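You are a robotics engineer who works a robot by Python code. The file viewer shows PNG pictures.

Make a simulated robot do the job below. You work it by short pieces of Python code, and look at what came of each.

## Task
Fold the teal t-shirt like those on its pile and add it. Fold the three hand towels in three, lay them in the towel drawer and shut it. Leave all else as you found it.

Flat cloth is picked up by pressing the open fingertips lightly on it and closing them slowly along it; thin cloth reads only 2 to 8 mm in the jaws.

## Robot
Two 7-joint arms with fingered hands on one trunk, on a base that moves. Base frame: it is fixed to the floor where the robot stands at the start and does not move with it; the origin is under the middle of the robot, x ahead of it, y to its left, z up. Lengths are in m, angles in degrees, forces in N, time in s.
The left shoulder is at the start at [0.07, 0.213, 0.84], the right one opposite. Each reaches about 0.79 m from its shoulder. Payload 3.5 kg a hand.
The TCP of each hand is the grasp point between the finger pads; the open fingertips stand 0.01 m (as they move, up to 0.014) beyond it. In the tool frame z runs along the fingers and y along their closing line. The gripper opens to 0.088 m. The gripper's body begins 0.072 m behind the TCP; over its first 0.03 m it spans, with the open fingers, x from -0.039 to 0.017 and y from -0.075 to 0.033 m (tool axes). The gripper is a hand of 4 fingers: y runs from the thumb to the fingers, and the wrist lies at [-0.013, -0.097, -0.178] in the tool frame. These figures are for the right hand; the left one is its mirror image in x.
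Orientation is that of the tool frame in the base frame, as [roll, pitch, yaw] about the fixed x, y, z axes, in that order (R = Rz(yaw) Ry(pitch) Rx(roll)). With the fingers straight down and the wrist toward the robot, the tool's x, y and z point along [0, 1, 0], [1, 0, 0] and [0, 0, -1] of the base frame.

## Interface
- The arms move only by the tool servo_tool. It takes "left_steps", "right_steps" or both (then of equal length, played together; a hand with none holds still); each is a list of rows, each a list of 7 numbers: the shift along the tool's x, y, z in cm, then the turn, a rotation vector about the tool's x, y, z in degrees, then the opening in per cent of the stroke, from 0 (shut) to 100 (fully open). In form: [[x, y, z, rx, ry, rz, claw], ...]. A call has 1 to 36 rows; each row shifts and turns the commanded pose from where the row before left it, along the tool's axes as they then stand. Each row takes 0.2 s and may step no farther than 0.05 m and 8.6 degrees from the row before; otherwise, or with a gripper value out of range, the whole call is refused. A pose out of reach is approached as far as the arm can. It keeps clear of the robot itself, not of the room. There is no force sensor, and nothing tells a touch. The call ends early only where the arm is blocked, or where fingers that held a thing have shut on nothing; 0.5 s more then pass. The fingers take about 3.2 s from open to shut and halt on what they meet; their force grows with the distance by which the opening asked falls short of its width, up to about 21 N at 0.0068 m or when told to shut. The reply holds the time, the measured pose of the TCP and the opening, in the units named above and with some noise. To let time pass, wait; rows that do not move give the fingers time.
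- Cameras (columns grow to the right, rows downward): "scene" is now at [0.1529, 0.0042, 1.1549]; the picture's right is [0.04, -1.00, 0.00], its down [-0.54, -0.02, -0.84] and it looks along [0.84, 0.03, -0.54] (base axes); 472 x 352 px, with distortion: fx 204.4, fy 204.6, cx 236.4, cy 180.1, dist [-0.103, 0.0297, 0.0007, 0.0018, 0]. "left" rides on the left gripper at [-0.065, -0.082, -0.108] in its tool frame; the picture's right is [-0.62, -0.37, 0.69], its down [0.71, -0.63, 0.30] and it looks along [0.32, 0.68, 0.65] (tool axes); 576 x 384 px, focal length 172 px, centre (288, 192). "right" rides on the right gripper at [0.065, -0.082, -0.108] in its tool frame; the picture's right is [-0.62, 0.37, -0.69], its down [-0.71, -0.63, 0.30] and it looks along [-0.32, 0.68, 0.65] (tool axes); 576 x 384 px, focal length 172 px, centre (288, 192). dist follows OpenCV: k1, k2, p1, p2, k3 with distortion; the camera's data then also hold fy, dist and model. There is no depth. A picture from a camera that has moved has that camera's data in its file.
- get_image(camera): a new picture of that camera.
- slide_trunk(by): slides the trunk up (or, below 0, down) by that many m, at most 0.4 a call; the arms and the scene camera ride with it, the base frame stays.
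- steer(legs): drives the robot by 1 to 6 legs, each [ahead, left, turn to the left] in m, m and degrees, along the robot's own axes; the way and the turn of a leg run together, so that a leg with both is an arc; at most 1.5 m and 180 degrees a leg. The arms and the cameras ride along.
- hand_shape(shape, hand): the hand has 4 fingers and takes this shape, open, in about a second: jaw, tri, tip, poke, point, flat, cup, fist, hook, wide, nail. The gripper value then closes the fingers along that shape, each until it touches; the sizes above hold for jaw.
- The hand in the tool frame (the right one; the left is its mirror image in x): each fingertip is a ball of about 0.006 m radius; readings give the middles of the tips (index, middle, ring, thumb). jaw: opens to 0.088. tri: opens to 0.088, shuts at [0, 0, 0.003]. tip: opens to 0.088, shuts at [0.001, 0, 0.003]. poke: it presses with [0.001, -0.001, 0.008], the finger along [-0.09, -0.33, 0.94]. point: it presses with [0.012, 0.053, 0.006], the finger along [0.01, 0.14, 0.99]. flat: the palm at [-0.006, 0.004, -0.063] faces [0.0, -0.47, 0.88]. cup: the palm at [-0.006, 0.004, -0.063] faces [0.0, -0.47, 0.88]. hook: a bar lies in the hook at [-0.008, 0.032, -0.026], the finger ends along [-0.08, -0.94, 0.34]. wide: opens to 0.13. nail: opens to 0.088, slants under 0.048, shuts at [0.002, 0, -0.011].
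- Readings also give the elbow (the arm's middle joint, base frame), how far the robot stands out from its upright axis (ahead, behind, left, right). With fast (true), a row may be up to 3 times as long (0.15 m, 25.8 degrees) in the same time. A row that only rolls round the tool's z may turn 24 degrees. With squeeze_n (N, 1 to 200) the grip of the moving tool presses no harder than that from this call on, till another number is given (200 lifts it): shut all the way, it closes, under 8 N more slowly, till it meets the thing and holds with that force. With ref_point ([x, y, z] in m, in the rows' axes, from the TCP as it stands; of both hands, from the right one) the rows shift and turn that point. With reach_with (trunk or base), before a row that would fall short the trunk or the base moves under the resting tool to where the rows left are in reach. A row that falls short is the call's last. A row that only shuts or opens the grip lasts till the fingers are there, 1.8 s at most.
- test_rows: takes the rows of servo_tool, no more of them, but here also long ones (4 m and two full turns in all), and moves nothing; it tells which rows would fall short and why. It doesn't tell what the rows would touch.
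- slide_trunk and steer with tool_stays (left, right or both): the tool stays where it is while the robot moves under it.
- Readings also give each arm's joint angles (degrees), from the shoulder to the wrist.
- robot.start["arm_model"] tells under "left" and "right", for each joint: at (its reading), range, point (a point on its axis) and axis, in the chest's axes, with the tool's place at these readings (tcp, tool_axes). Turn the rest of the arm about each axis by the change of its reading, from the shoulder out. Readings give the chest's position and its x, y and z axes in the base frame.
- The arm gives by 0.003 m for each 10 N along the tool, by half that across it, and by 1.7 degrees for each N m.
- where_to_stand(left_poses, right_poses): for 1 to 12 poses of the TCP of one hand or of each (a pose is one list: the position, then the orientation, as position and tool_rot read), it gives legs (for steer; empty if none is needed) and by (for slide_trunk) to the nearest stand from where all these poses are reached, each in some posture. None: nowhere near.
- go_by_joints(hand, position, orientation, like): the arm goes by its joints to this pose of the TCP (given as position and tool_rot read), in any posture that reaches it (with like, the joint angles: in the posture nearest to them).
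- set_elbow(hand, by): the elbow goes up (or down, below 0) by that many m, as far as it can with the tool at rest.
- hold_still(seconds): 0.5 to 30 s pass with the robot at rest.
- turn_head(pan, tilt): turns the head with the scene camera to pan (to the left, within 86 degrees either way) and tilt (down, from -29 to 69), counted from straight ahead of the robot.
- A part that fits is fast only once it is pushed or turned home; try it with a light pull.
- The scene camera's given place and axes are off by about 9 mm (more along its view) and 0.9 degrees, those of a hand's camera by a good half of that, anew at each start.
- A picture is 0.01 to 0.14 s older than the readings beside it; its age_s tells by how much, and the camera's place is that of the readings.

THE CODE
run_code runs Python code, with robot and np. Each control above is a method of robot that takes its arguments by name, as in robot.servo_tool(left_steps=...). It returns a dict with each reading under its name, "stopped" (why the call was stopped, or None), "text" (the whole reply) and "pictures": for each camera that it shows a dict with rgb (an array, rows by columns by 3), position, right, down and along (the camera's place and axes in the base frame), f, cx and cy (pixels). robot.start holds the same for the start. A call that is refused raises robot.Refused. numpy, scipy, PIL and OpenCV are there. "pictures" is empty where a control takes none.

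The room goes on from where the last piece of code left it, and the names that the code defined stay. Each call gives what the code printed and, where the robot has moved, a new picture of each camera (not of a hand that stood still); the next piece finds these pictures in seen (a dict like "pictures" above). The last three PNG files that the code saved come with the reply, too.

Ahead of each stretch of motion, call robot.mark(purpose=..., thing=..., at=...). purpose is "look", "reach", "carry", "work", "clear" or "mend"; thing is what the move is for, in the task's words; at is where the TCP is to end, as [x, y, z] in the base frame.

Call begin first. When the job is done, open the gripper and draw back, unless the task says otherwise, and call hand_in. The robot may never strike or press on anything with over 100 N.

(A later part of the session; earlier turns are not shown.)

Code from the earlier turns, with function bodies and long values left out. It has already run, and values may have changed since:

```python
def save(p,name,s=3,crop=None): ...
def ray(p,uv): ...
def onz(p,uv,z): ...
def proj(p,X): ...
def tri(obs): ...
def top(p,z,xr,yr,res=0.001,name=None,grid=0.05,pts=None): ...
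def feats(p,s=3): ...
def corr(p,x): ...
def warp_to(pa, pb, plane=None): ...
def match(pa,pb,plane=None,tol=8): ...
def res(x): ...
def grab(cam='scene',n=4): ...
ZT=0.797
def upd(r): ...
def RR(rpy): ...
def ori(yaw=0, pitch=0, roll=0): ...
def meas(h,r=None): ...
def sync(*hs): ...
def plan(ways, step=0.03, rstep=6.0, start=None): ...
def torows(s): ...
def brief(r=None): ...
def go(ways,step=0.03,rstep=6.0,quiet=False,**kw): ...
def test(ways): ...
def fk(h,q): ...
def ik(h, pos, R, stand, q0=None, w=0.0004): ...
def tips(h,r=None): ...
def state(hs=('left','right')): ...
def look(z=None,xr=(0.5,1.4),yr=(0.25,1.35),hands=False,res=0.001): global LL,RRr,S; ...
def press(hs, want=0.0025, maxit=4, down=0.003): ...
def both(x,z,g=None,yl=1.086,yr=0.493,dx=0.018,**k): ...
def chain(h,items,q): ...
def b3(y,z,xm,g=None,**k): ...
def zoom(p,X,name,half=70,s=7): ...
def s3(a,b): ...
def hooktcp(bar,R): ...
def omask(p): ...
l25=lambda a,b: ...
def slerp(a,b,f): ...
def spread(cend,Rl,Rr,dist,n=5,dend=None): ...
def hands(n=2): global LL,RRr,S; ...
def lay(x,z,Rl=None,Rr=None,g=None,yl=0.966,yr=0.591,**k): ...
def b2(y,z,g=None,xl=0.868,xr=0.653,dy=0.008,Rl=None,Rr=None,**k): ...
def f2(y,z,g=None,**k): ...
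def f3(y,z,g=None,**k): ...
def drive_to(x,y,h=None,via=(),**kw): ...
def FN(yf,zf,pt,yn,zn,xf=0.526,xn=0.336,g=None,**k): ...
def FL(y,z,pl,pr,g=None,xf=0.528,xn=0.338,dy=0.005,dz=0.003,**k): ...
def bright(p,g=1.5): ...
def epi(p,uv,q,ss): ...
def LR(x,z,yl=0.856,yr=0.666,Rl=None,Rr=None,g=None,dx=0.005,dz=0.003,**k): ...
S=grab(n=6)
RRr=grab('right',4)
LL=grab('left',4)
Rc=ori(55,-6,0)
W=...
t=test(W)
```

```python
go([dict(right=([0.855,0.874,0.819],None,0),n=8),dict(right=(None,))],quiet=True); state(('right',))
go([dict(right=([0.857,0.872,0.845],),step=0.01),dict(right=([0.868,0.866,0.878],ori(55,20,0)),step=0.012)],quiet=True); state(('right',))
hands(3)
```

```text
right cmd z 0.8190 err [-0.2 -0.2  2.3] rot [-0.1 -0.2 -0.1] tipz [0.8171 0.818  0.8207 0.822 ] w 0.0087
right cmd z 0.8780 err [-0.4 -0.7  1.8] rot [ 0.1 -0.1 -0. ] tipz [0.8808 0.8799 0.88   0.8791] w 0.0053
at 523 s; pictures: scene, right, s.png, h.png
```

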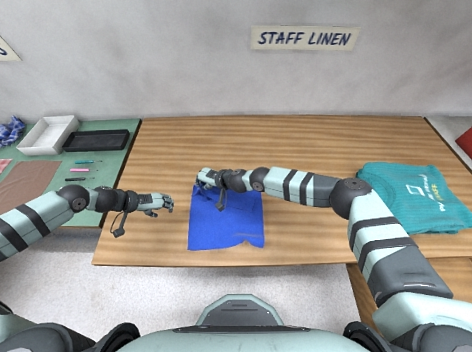

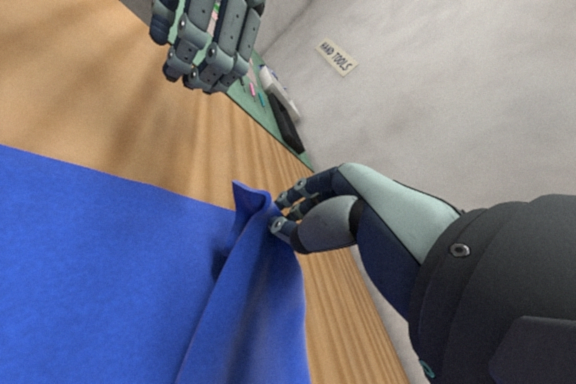

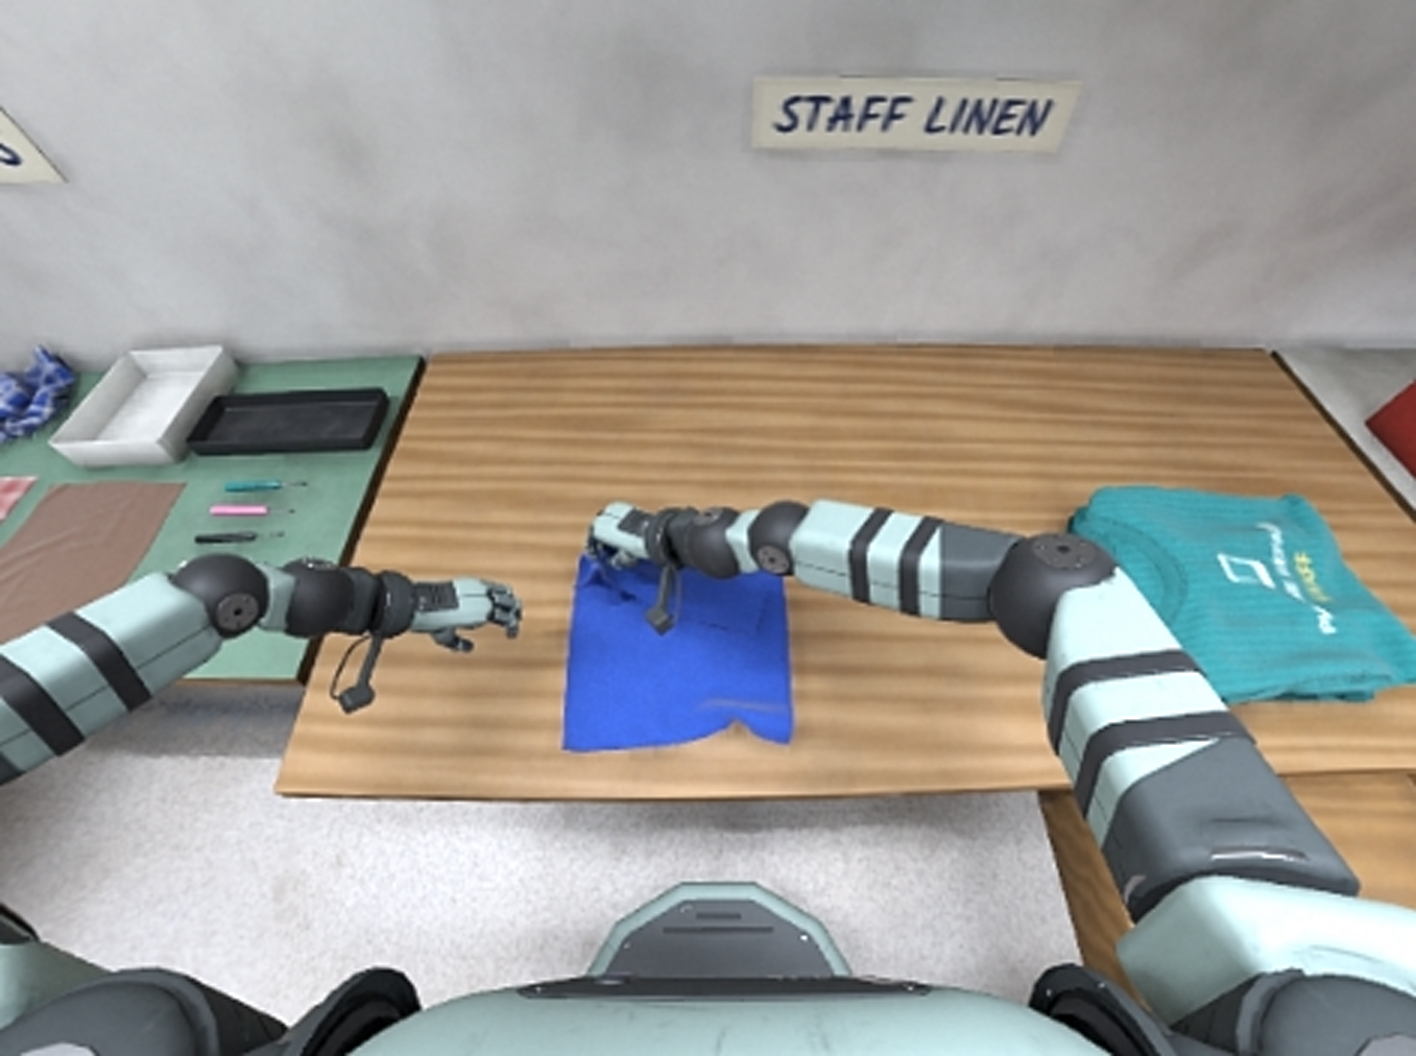

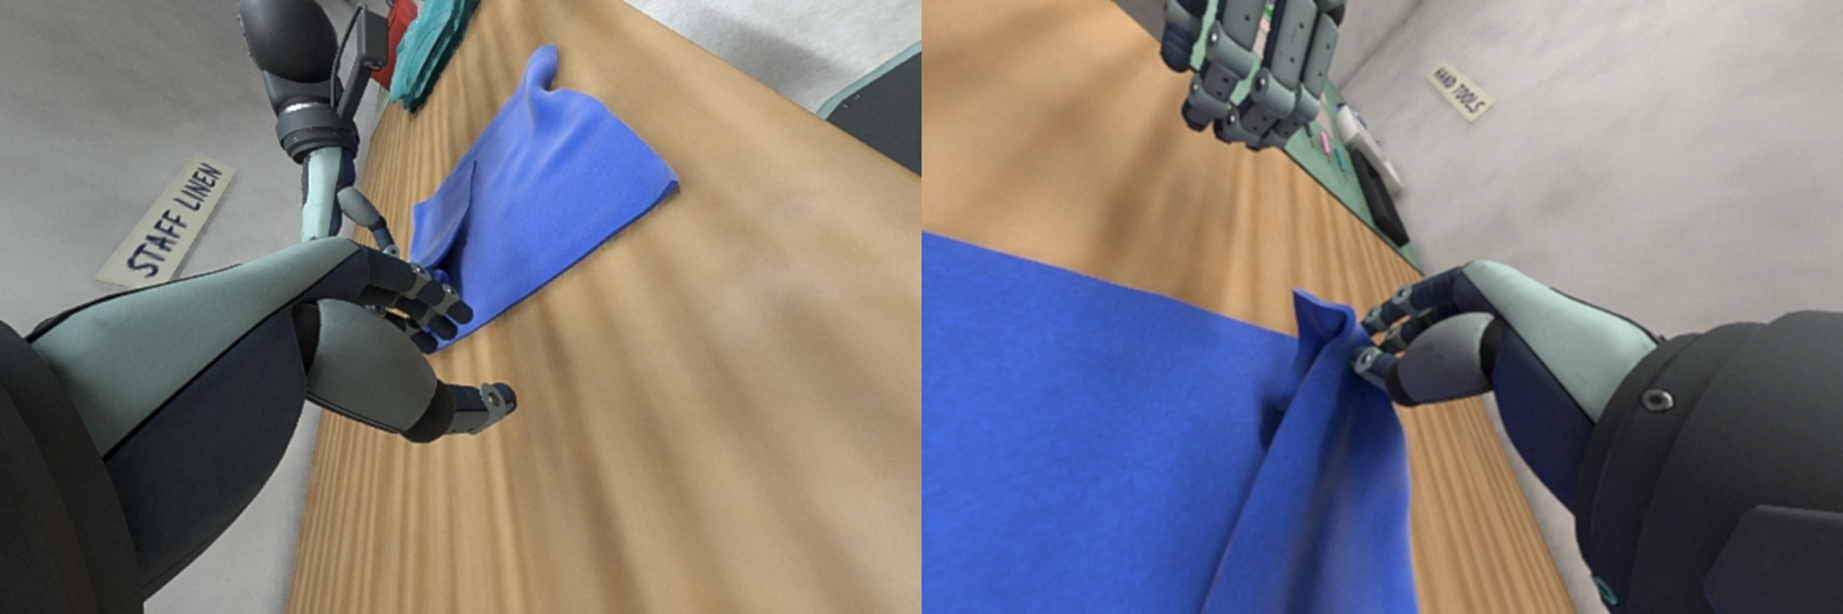

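```python
S=grab(n=6); RRr=grab('right',4)
m3=zoom(bright(S,1.3),[0.86,0.87,0.84],'c.png',half=25,s=20)
m1=zoom(bright(RRr,1.3),[0.85,0.87,0.85],'a.png',half=70,s=7)
```

```text
c.png origin 177 166 scale 20
a.png origin 173 160 scale 7
at 523 s; pictures: c.png, a.png
```

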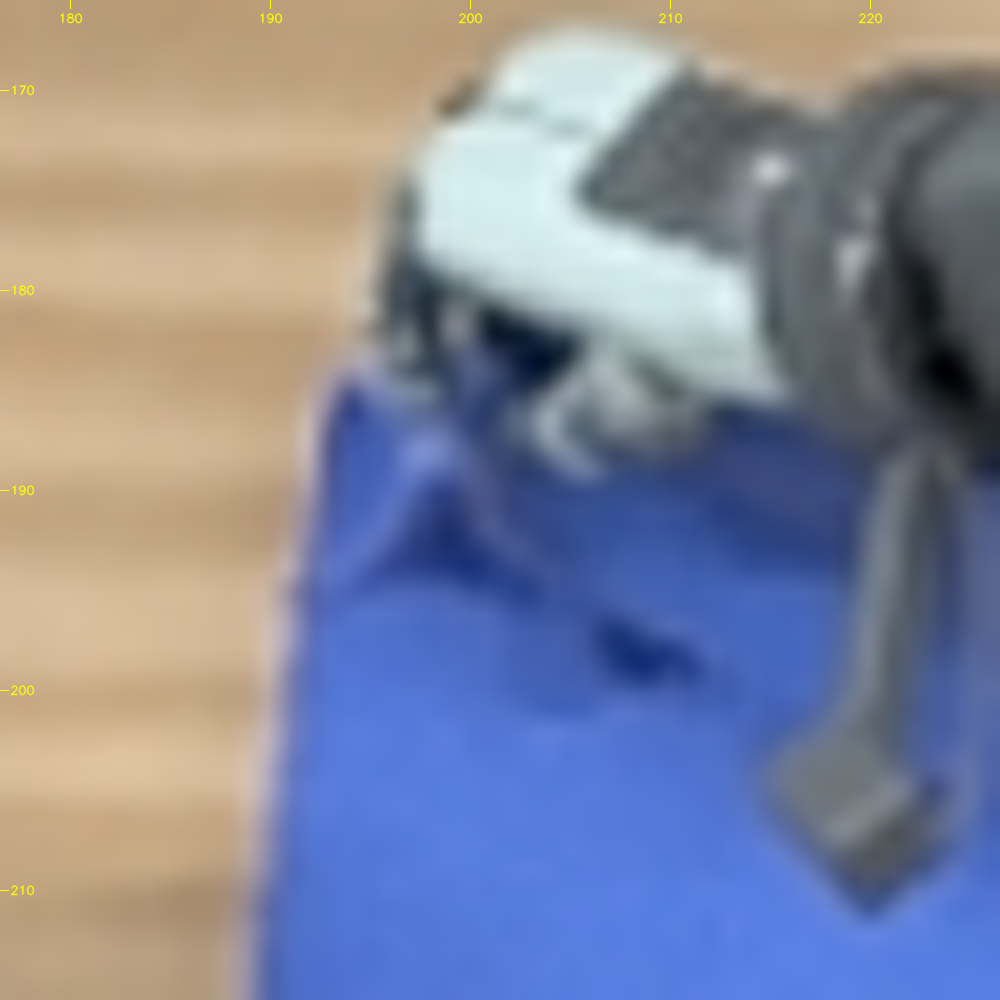

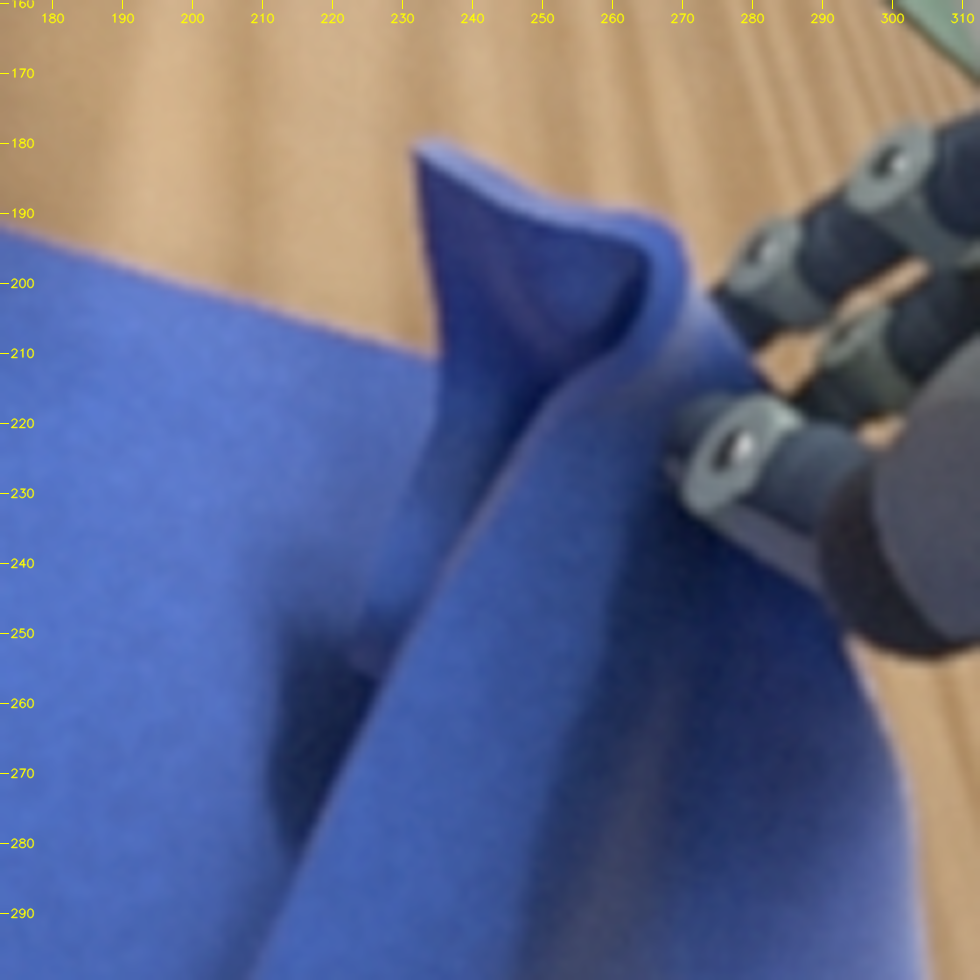

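```python
W=[dict(right=([0.838,0.878,0.915],ori(65,32,0)),left=([0.77,1.02,0.90],ori(-85,5,5)))]
t=test(W)
if 'every row' in t['text']:
    go(W,step=0.012,quiet=True); state(); hands(3)
    m3=zoom(bright(S,1.3),[0.86,0.83,0.84],'c.png',half=45,s=11)
```

```text
every row is in reach
left fingertips at the last pose, as now bent (base frame): [[0.766, 0.992, 0.898], [0.78, 0.992, 0.9], [0.794, 0.993, 0.904], [0.767, 1.043, 0.895]]
right fingertips at the last pose, as now bent (base frame): [[0.835, 0.892, 0.92], [0.85, 0.883, 0.919], [0.86, 0.872, 0.919], [0.834, 0.876, 0.915]]
left cmd z 0.9000 err [-0.5 -2.2 -0.4] rot [ 0.  -0.2 -0.3] tipz [0.8977 0.8989 0.9037 0.894 ] w 0.037
right cmd z 0.9150 err [-0.7 -0.8  1.5] rot [-0.3 -0.1  0. ] tipz [0.9202 0.9194 0.9177 0.9155] w 0.0056
c.png origin 167 146 scale 11
at 525 s; pictures: scene, right, left, s.png, h.png, c.png
```

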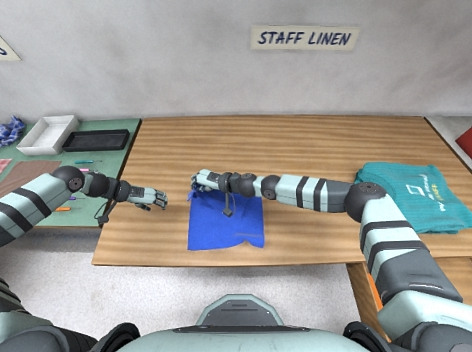

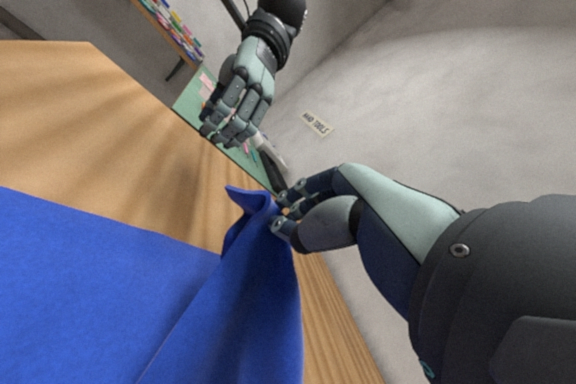

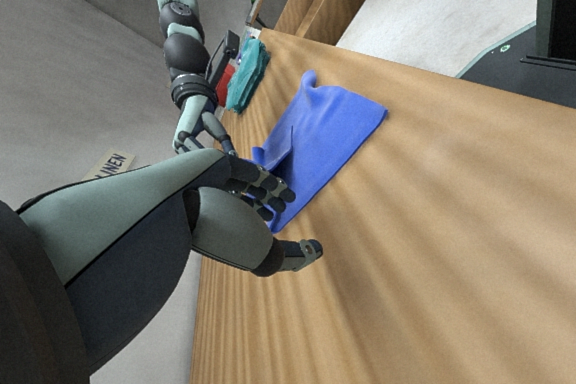

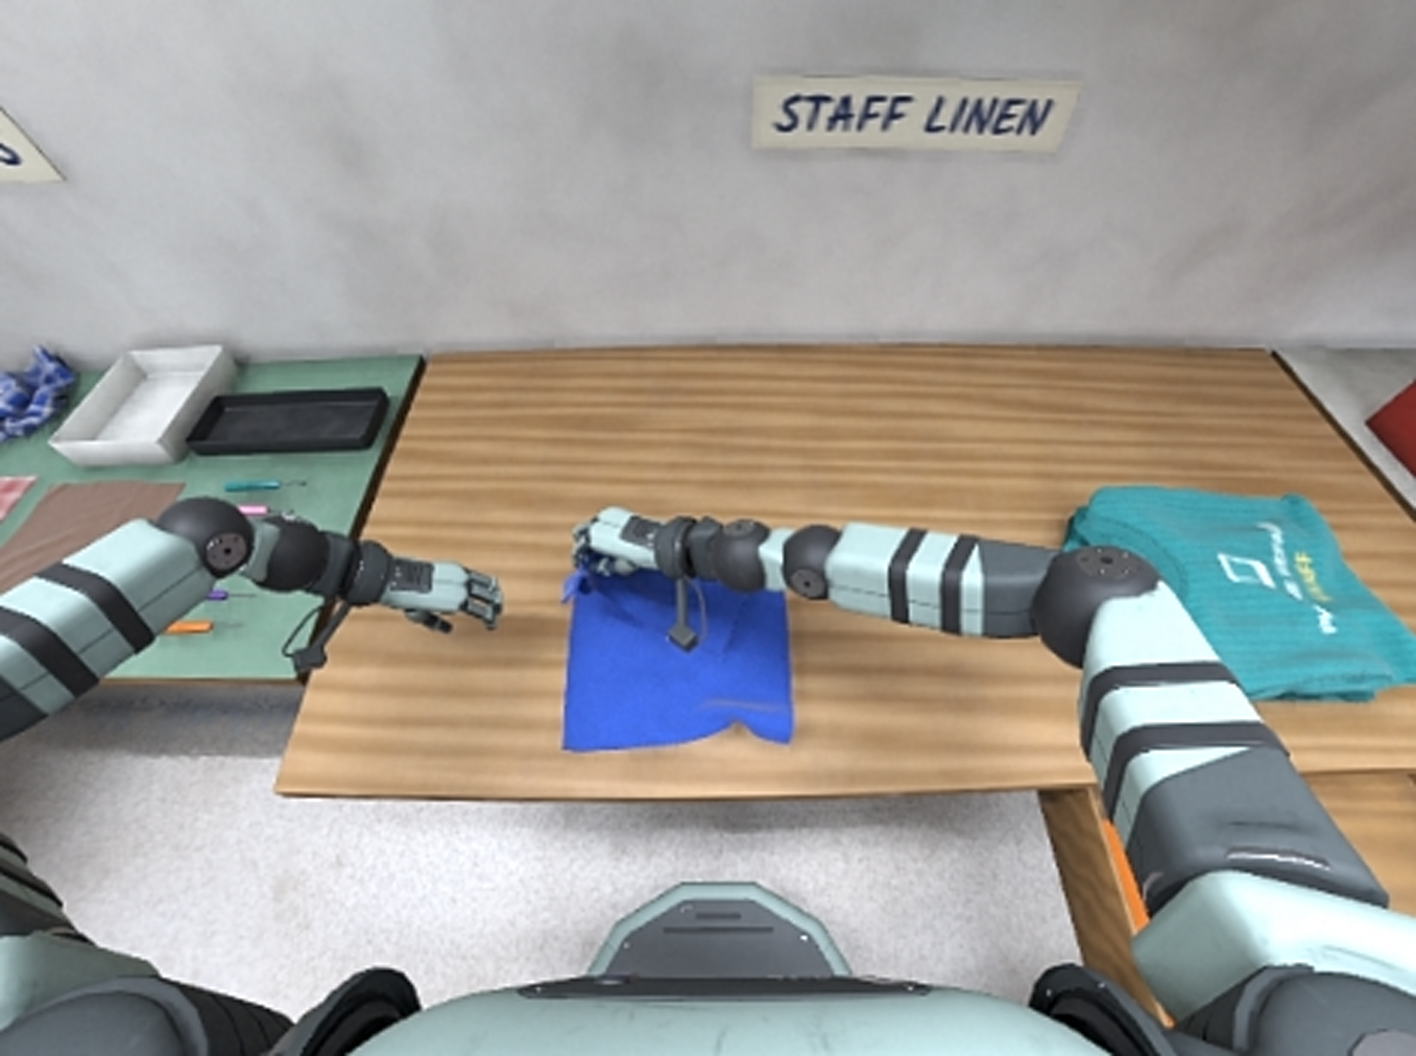

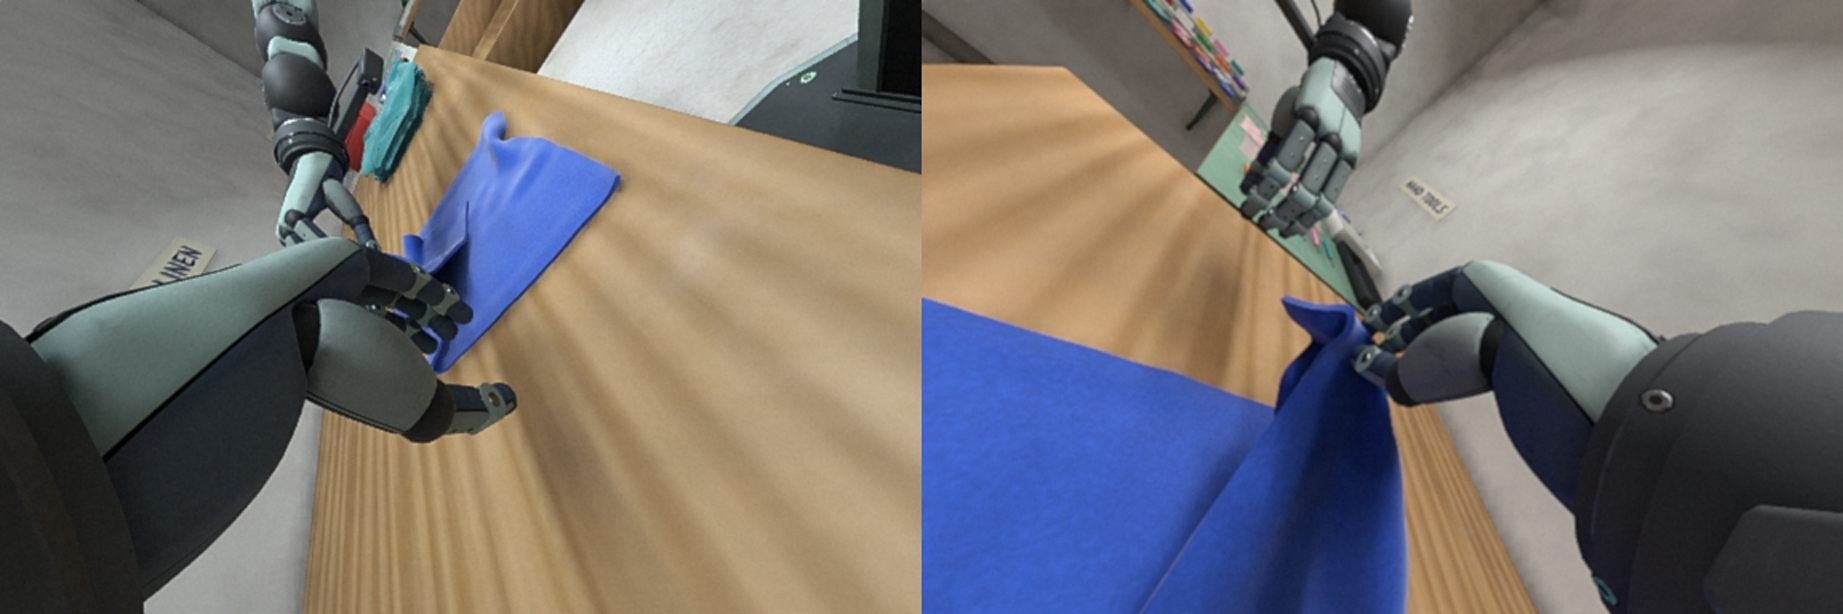

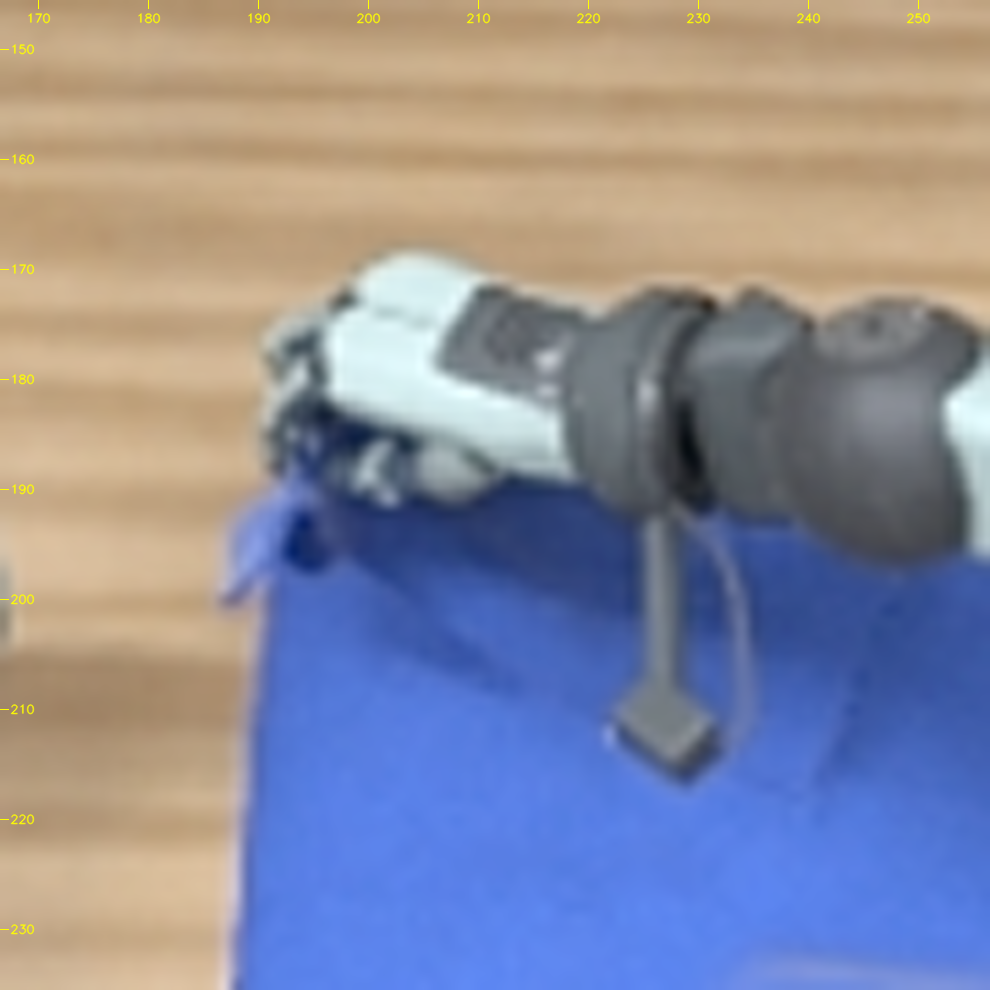

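```python
hands(1)
print(state(['left','right']))
save(S,'s.png',3)
save(LL,'l.png',2)
save(RRr,'r.png',2)
```

```text
left cmd z 0.9000 err [-0.5 -2.2 -0.4] rot [ 0.  -0.2 -0.3] tipz [0.8977 0.8989 0.9037 0.894 ] w 0.037
right cmd z 0.9150 err [-0.7 -0.8  1.5] rot [-0.3 -0.1  0. ] tipz [0.9202 0.9194 0.9177 0.9155] w 0.0056
None
at 525 s; pictures: s.png, l.png, r.png
```

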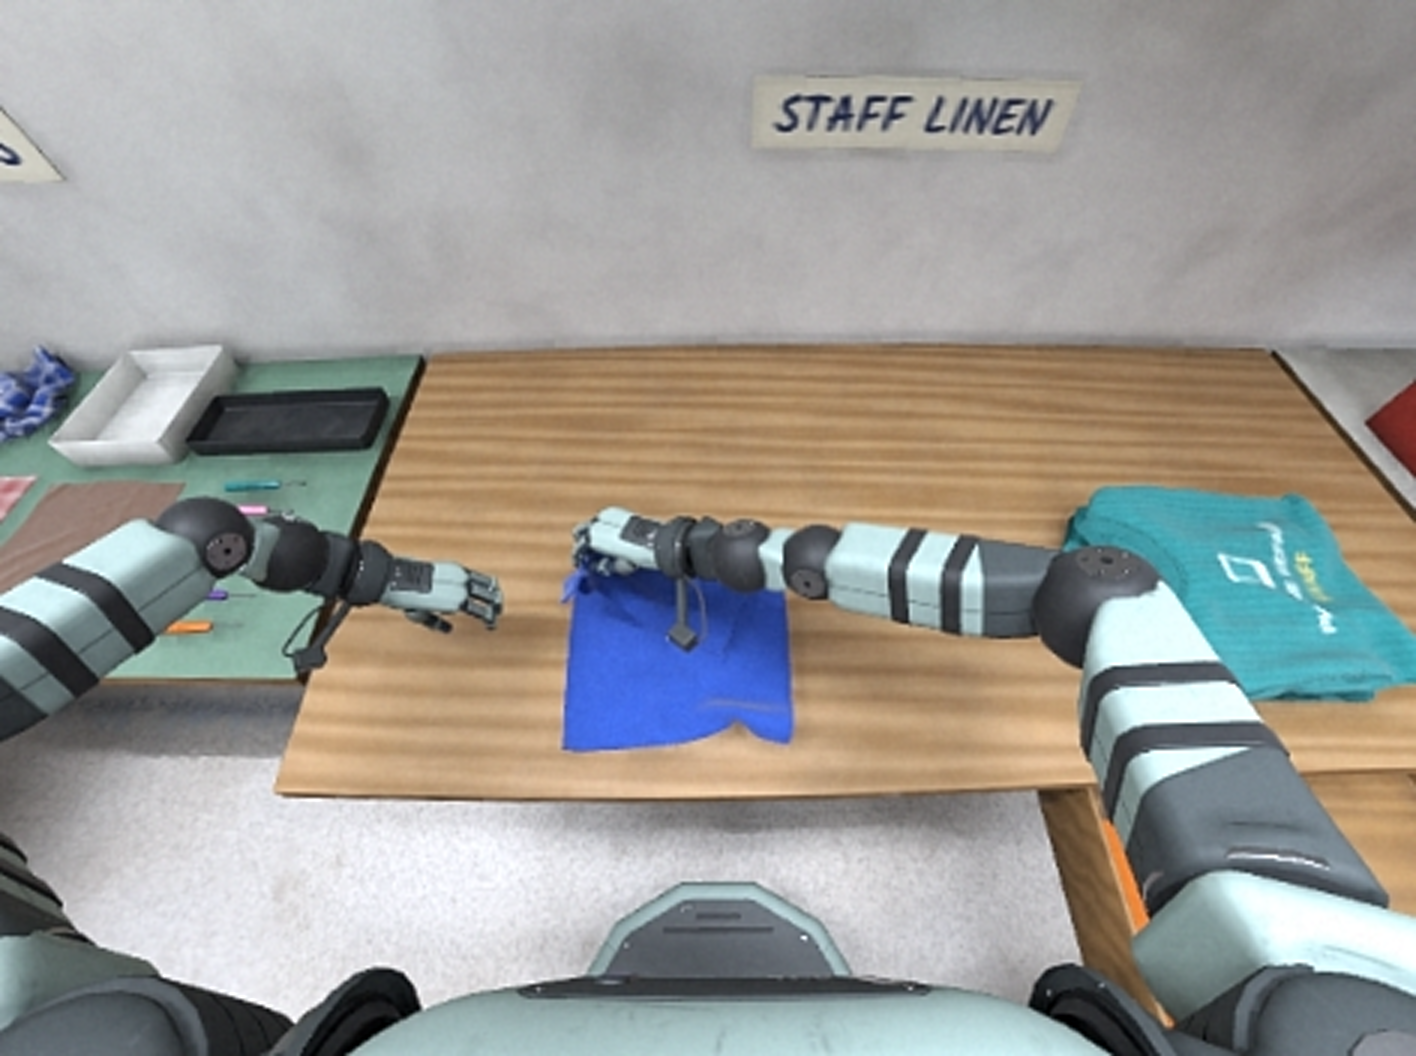

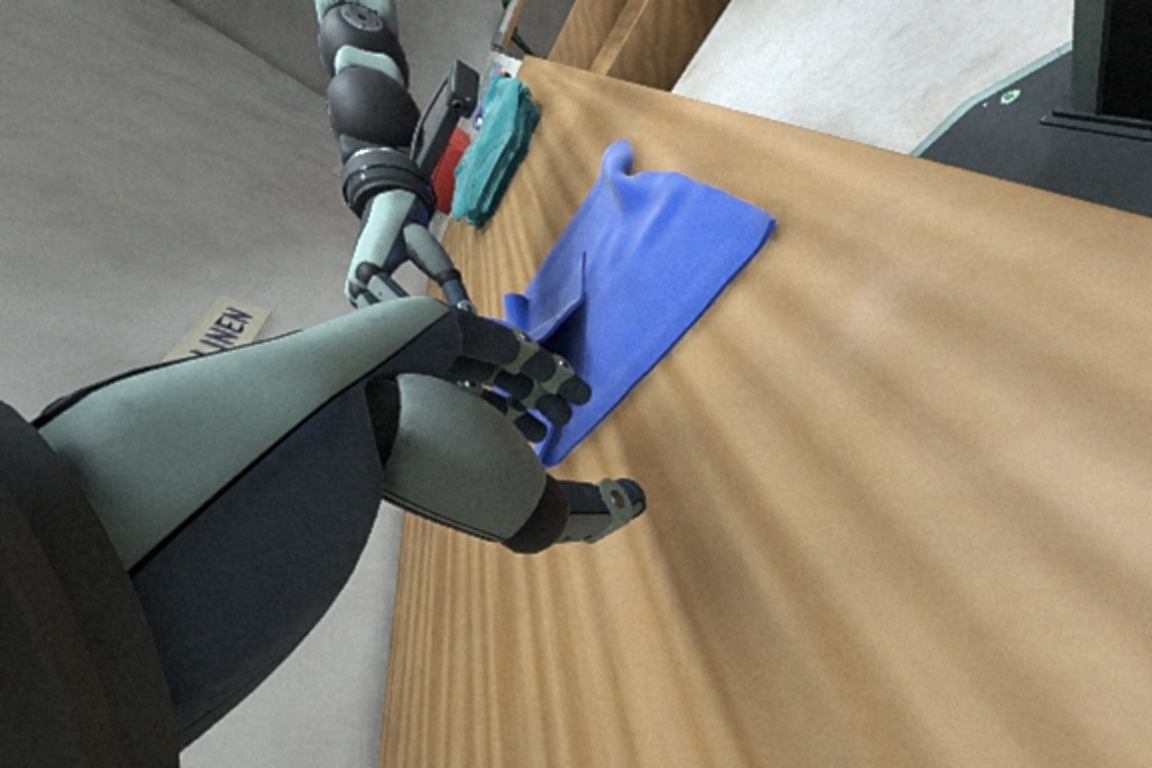

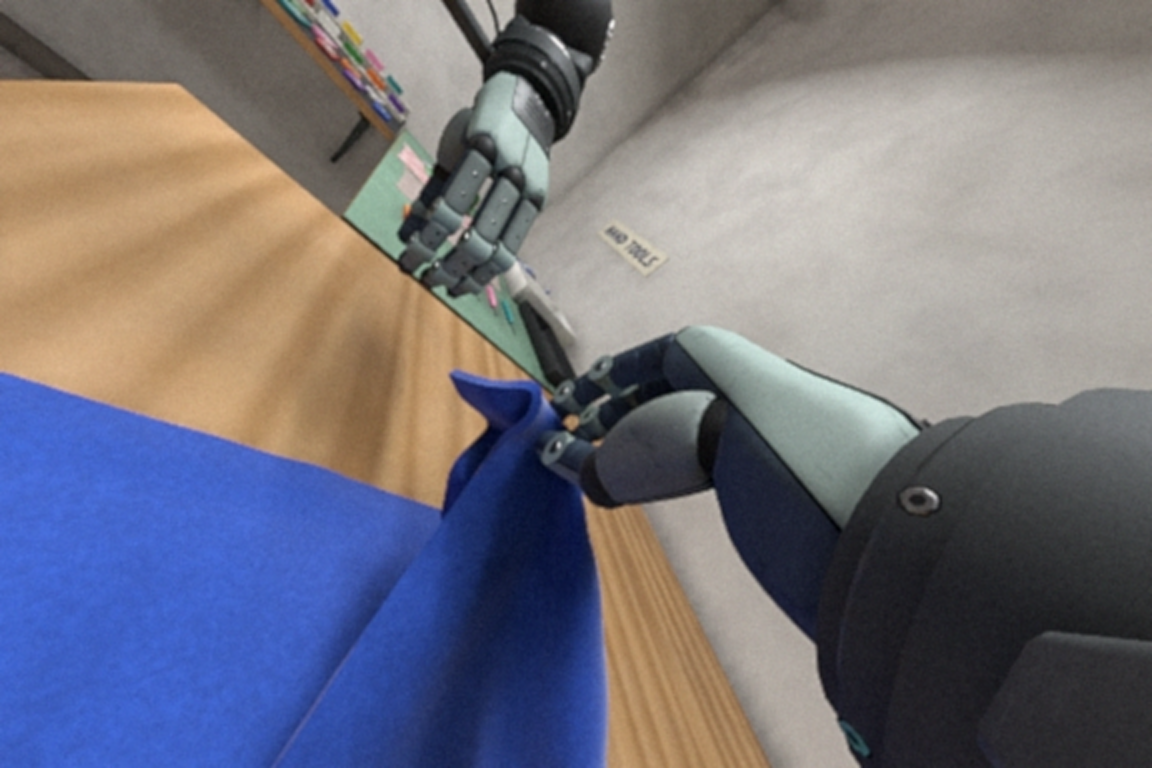

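```python
hands(4)
a=zoom(S,[0.83,0.85,0.86],'a.png',half=50,s=10)
b=zoom(RRr,[0.82,0.88,0.87],'b.png',half=110,s=5)
c=zoom(LL,[0.83,0.80,0.83],'c.png',half=80,s=7)
```

```text
a.png origin 156 145 scale 10
b.png origin 119 134 scale 5
c.png origin 193 85 scale 7
at 525 s; pictures: a.png, b.png, c.png
```

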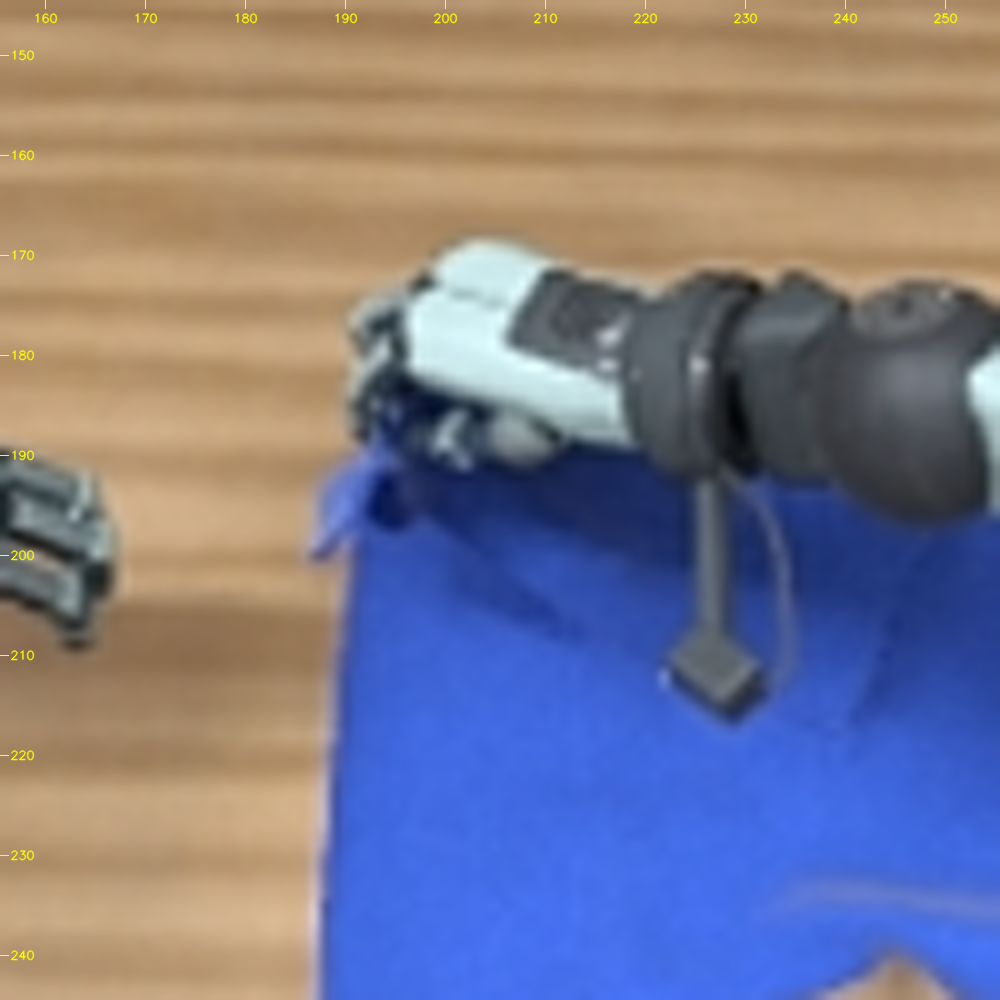

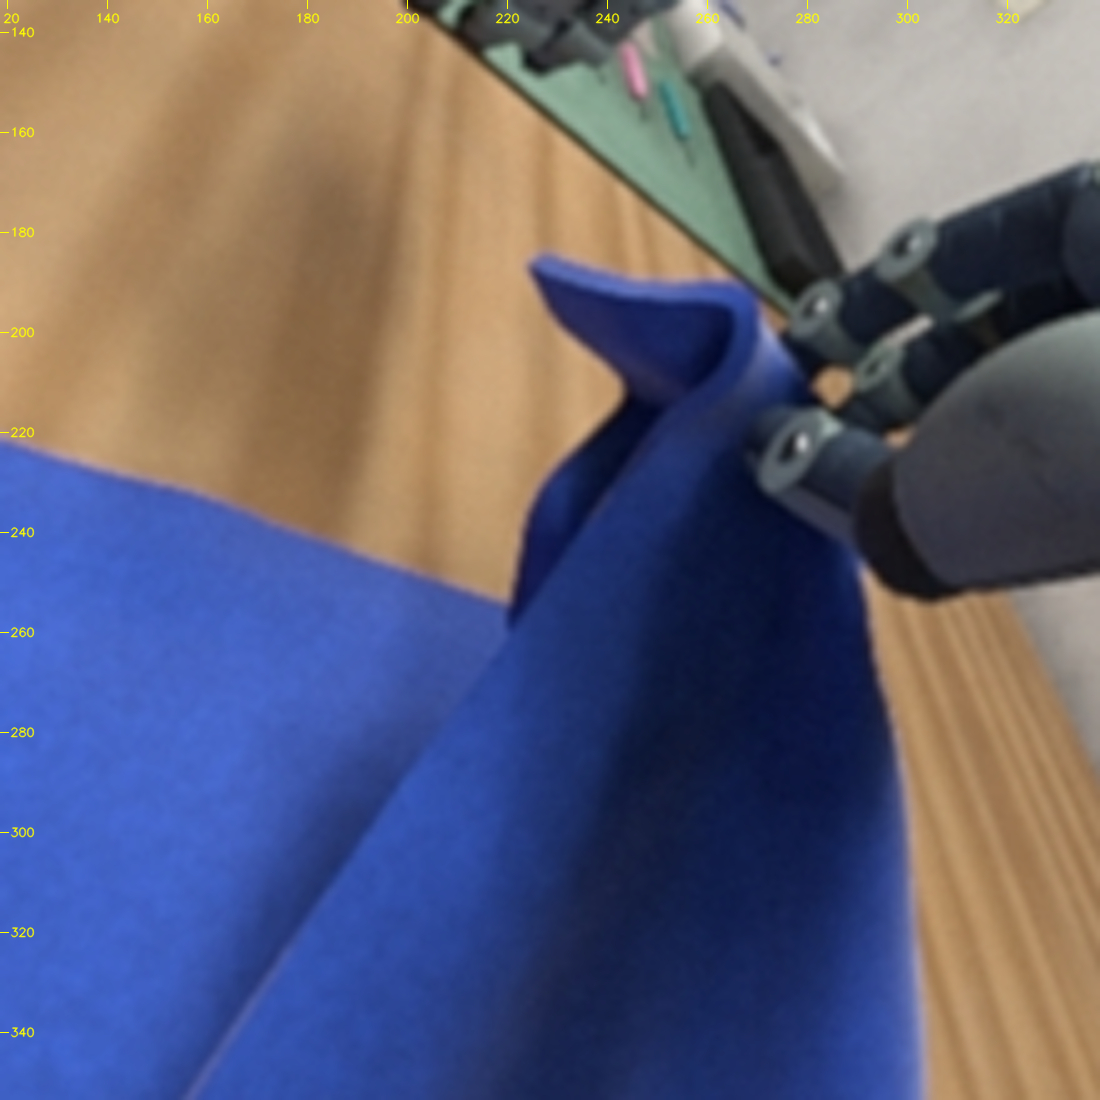

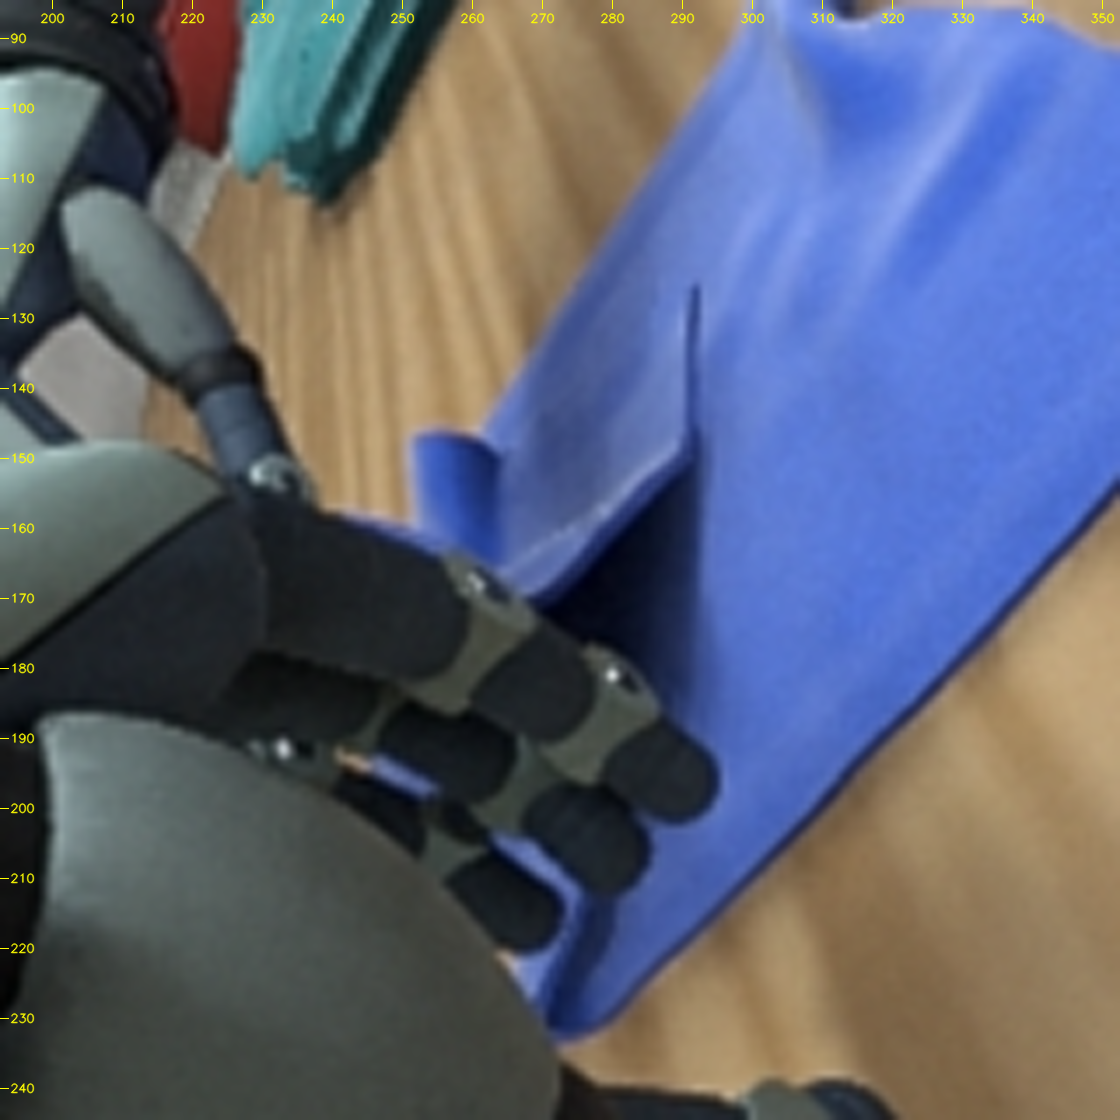

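```python
print('corner',tri([(S,(186.6,200)),(RRr,(225,186))]))
print('apex',tri([(S,(193.5,189.5)),(RRr,(267,192))]))
print('rcorner',onz(LL,(292,125),ZT+0.008),onz(S,(240,218),ZT+0.008))
print('fold left',onz(LL,(272,232),ZT+0.004))
print('fold right',onz(LL,(263,149),ZT+0.01),onz(LL,(252,147),ZT+0.01),onz(LL,(252,147),ZT+0.02))
print('near L',onz(LL,(387,110),ZT+0.004),onz(S,(188,249.5),ZT+0.004),'near R',onz(LL,(308,71),ZT+0.004),onz(S,(263.5,247.5),ZT+0.004))
print('edge bend',tri([(S,(212,207)),(LL,(291,150))]))
print(tips('right'))
top(LL,ZT+0.006,(0.58,1.05),(0.55,1.0),res=0.0005,name='a.png')
top(S,ZT+0.006,(0.58,1.05),(0.55,1.0),res=0.0005,name='b.png')
top(RRr,ZT+0.006,(0.58,1.05),(0.55,1.0),res=0.0005,name='c.png');
```

```text
corner (array([0.7931, 0.912 , 0.8974]), [0.0001, 0.0001])
apex (array([0.8106, 0.8865, 0.9274]), [0.0045, 0.0045])
rcorner [[0.7562 0.7122 0.805 ]] [[0.7615 0.7316 0.805 ]]
fold left [[0.9154 0.9061 0.801 ]]
fold right [[0.868  0.6511 0.807 ]] [[0.9147 0.5635 0.807 ]] [[0.9026 0.5922 0.817 ]]
near L [[0.6398 0.9057 0.801 ]] [[0.6533 0.9155 0.801 ]] near R [[0.6443 0.6029 0.801 ]] [[0.6501 0.657  0.801 ]]
edge bend (array([0.7816, 0.8309, 0.8404]), [0.01, 0.01])
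[[0.8346 0.8918 0.9202]
 [0.8501 0.8838 0.9194]
 [0.8605 0.8715 0.9177]
 [0.8329 0.8772 0.9155]]
at 525 s; pictures: a.png, b.png, c.png
```

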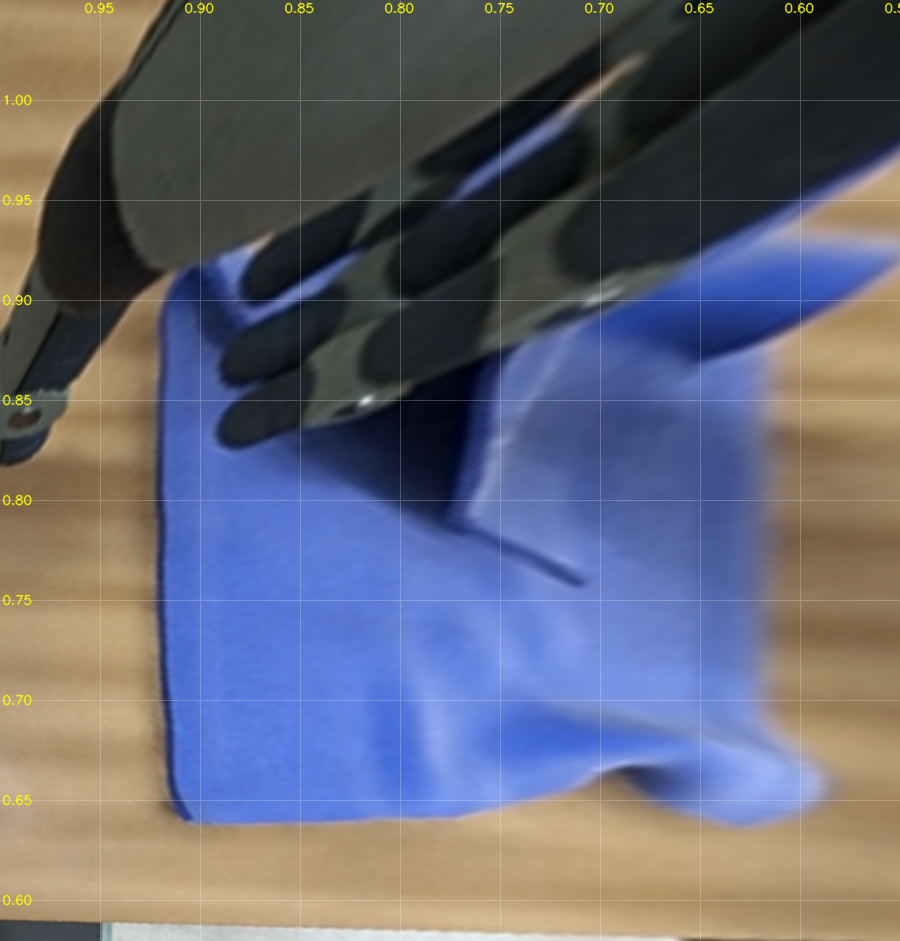

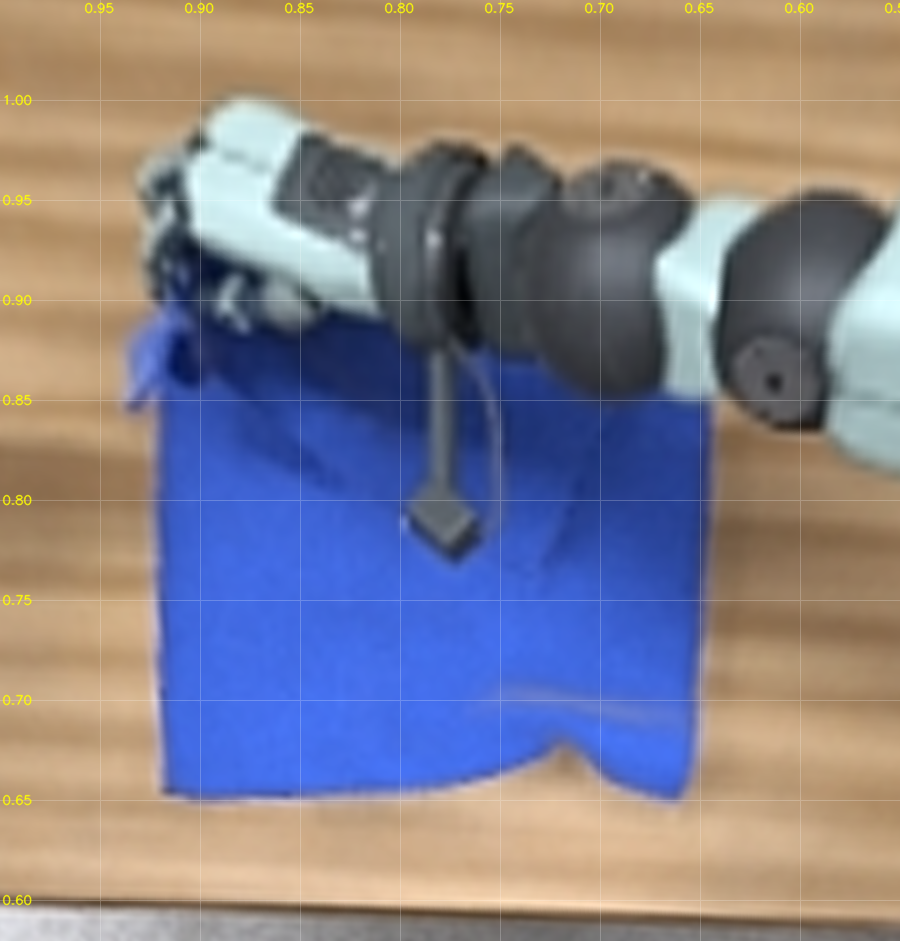

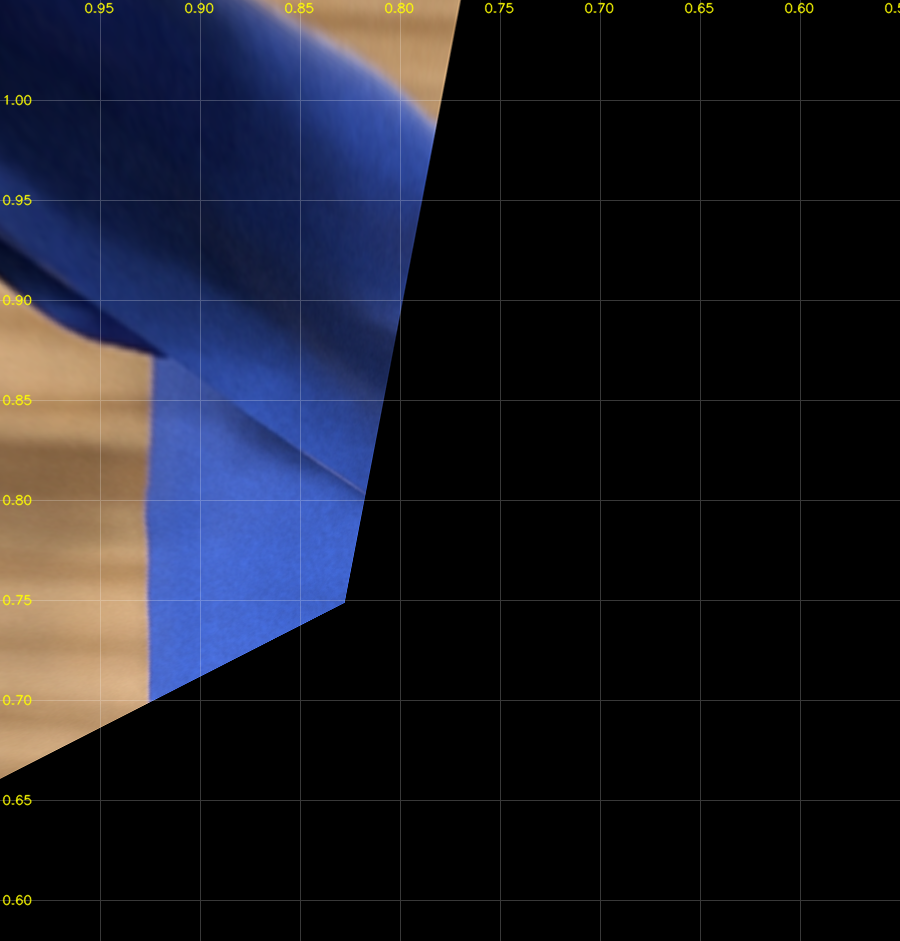

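```python
W=[dict(right=([0.837,0.900,0.875],ori(65,36,0),0),step=0.015),
   dict(right=([0.839,0.922,0.830],ori(65,38,0),0),step=0.015),
   dict(right=([0.838,0.914,0.821],ori(65,38,0),0),step=0.006)]
t=test(W); print(t['text'][:300])
if 'every row' in t['text']:
    robot.mark(purpose='mend',thing='blue hand towel',at=[0.838,0.914,0.821])
    go(W); hands(2); state(['right'])
    zoom(RRr,[0.81,0.93,0.81],'b.png',half=110,s=5)
```

```text
every row is in reach
right fingertips at the last pose, as now bent (base frame): [[0.834, 0.928, 0.827], [0.85, 0.92, 0.827], [0.86, 0.908, 0.825], [0.833, 0.914, 0.822]]
every row is in reach
right fingertips at the last pose, as now bent (base frame): [[0.834, 0.928, 0.827], [0.85, 0.92, 0.827], [0.86, 0.908, 0.825], [0.833, 0.914, 0.822]]
left [0.7694, 1.0175, 0.8994] [175.1, -4.8, 5.7] w 0.037 err mm [-0.6 -2.5 -0.6] q [78.8, 68.6, 84.2, 94.4, 46.2, -27.0, -143.3] elb [0.525, 1.2249, 1.197]
right [0.8371, 0.9141, 0.8229] [142.2, 0.2, 155.0] w 0.0053 err mm [-0.9  0.1  1.9] q [56.1, 4.0, 74.7, 55.1, -14.0, -10.5, -112.4] elb [0.612, 0.539, 1.055]
t 527.0 base [0.309, 0.7561, -1.8] chest [0.3118, 0.7569, 1.2262] stopped None
right cmd z 0.8210 err [-0.9  0.1  1.9] rot [ 0.2 -0.2 -0.1] tipz [0.8264 0.8269 0.8251 0.8217] w 0.0053
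b.png origin 137 96 scale 5
at 527 s; pictures: scene, right, s.png, h.png, b.png
```

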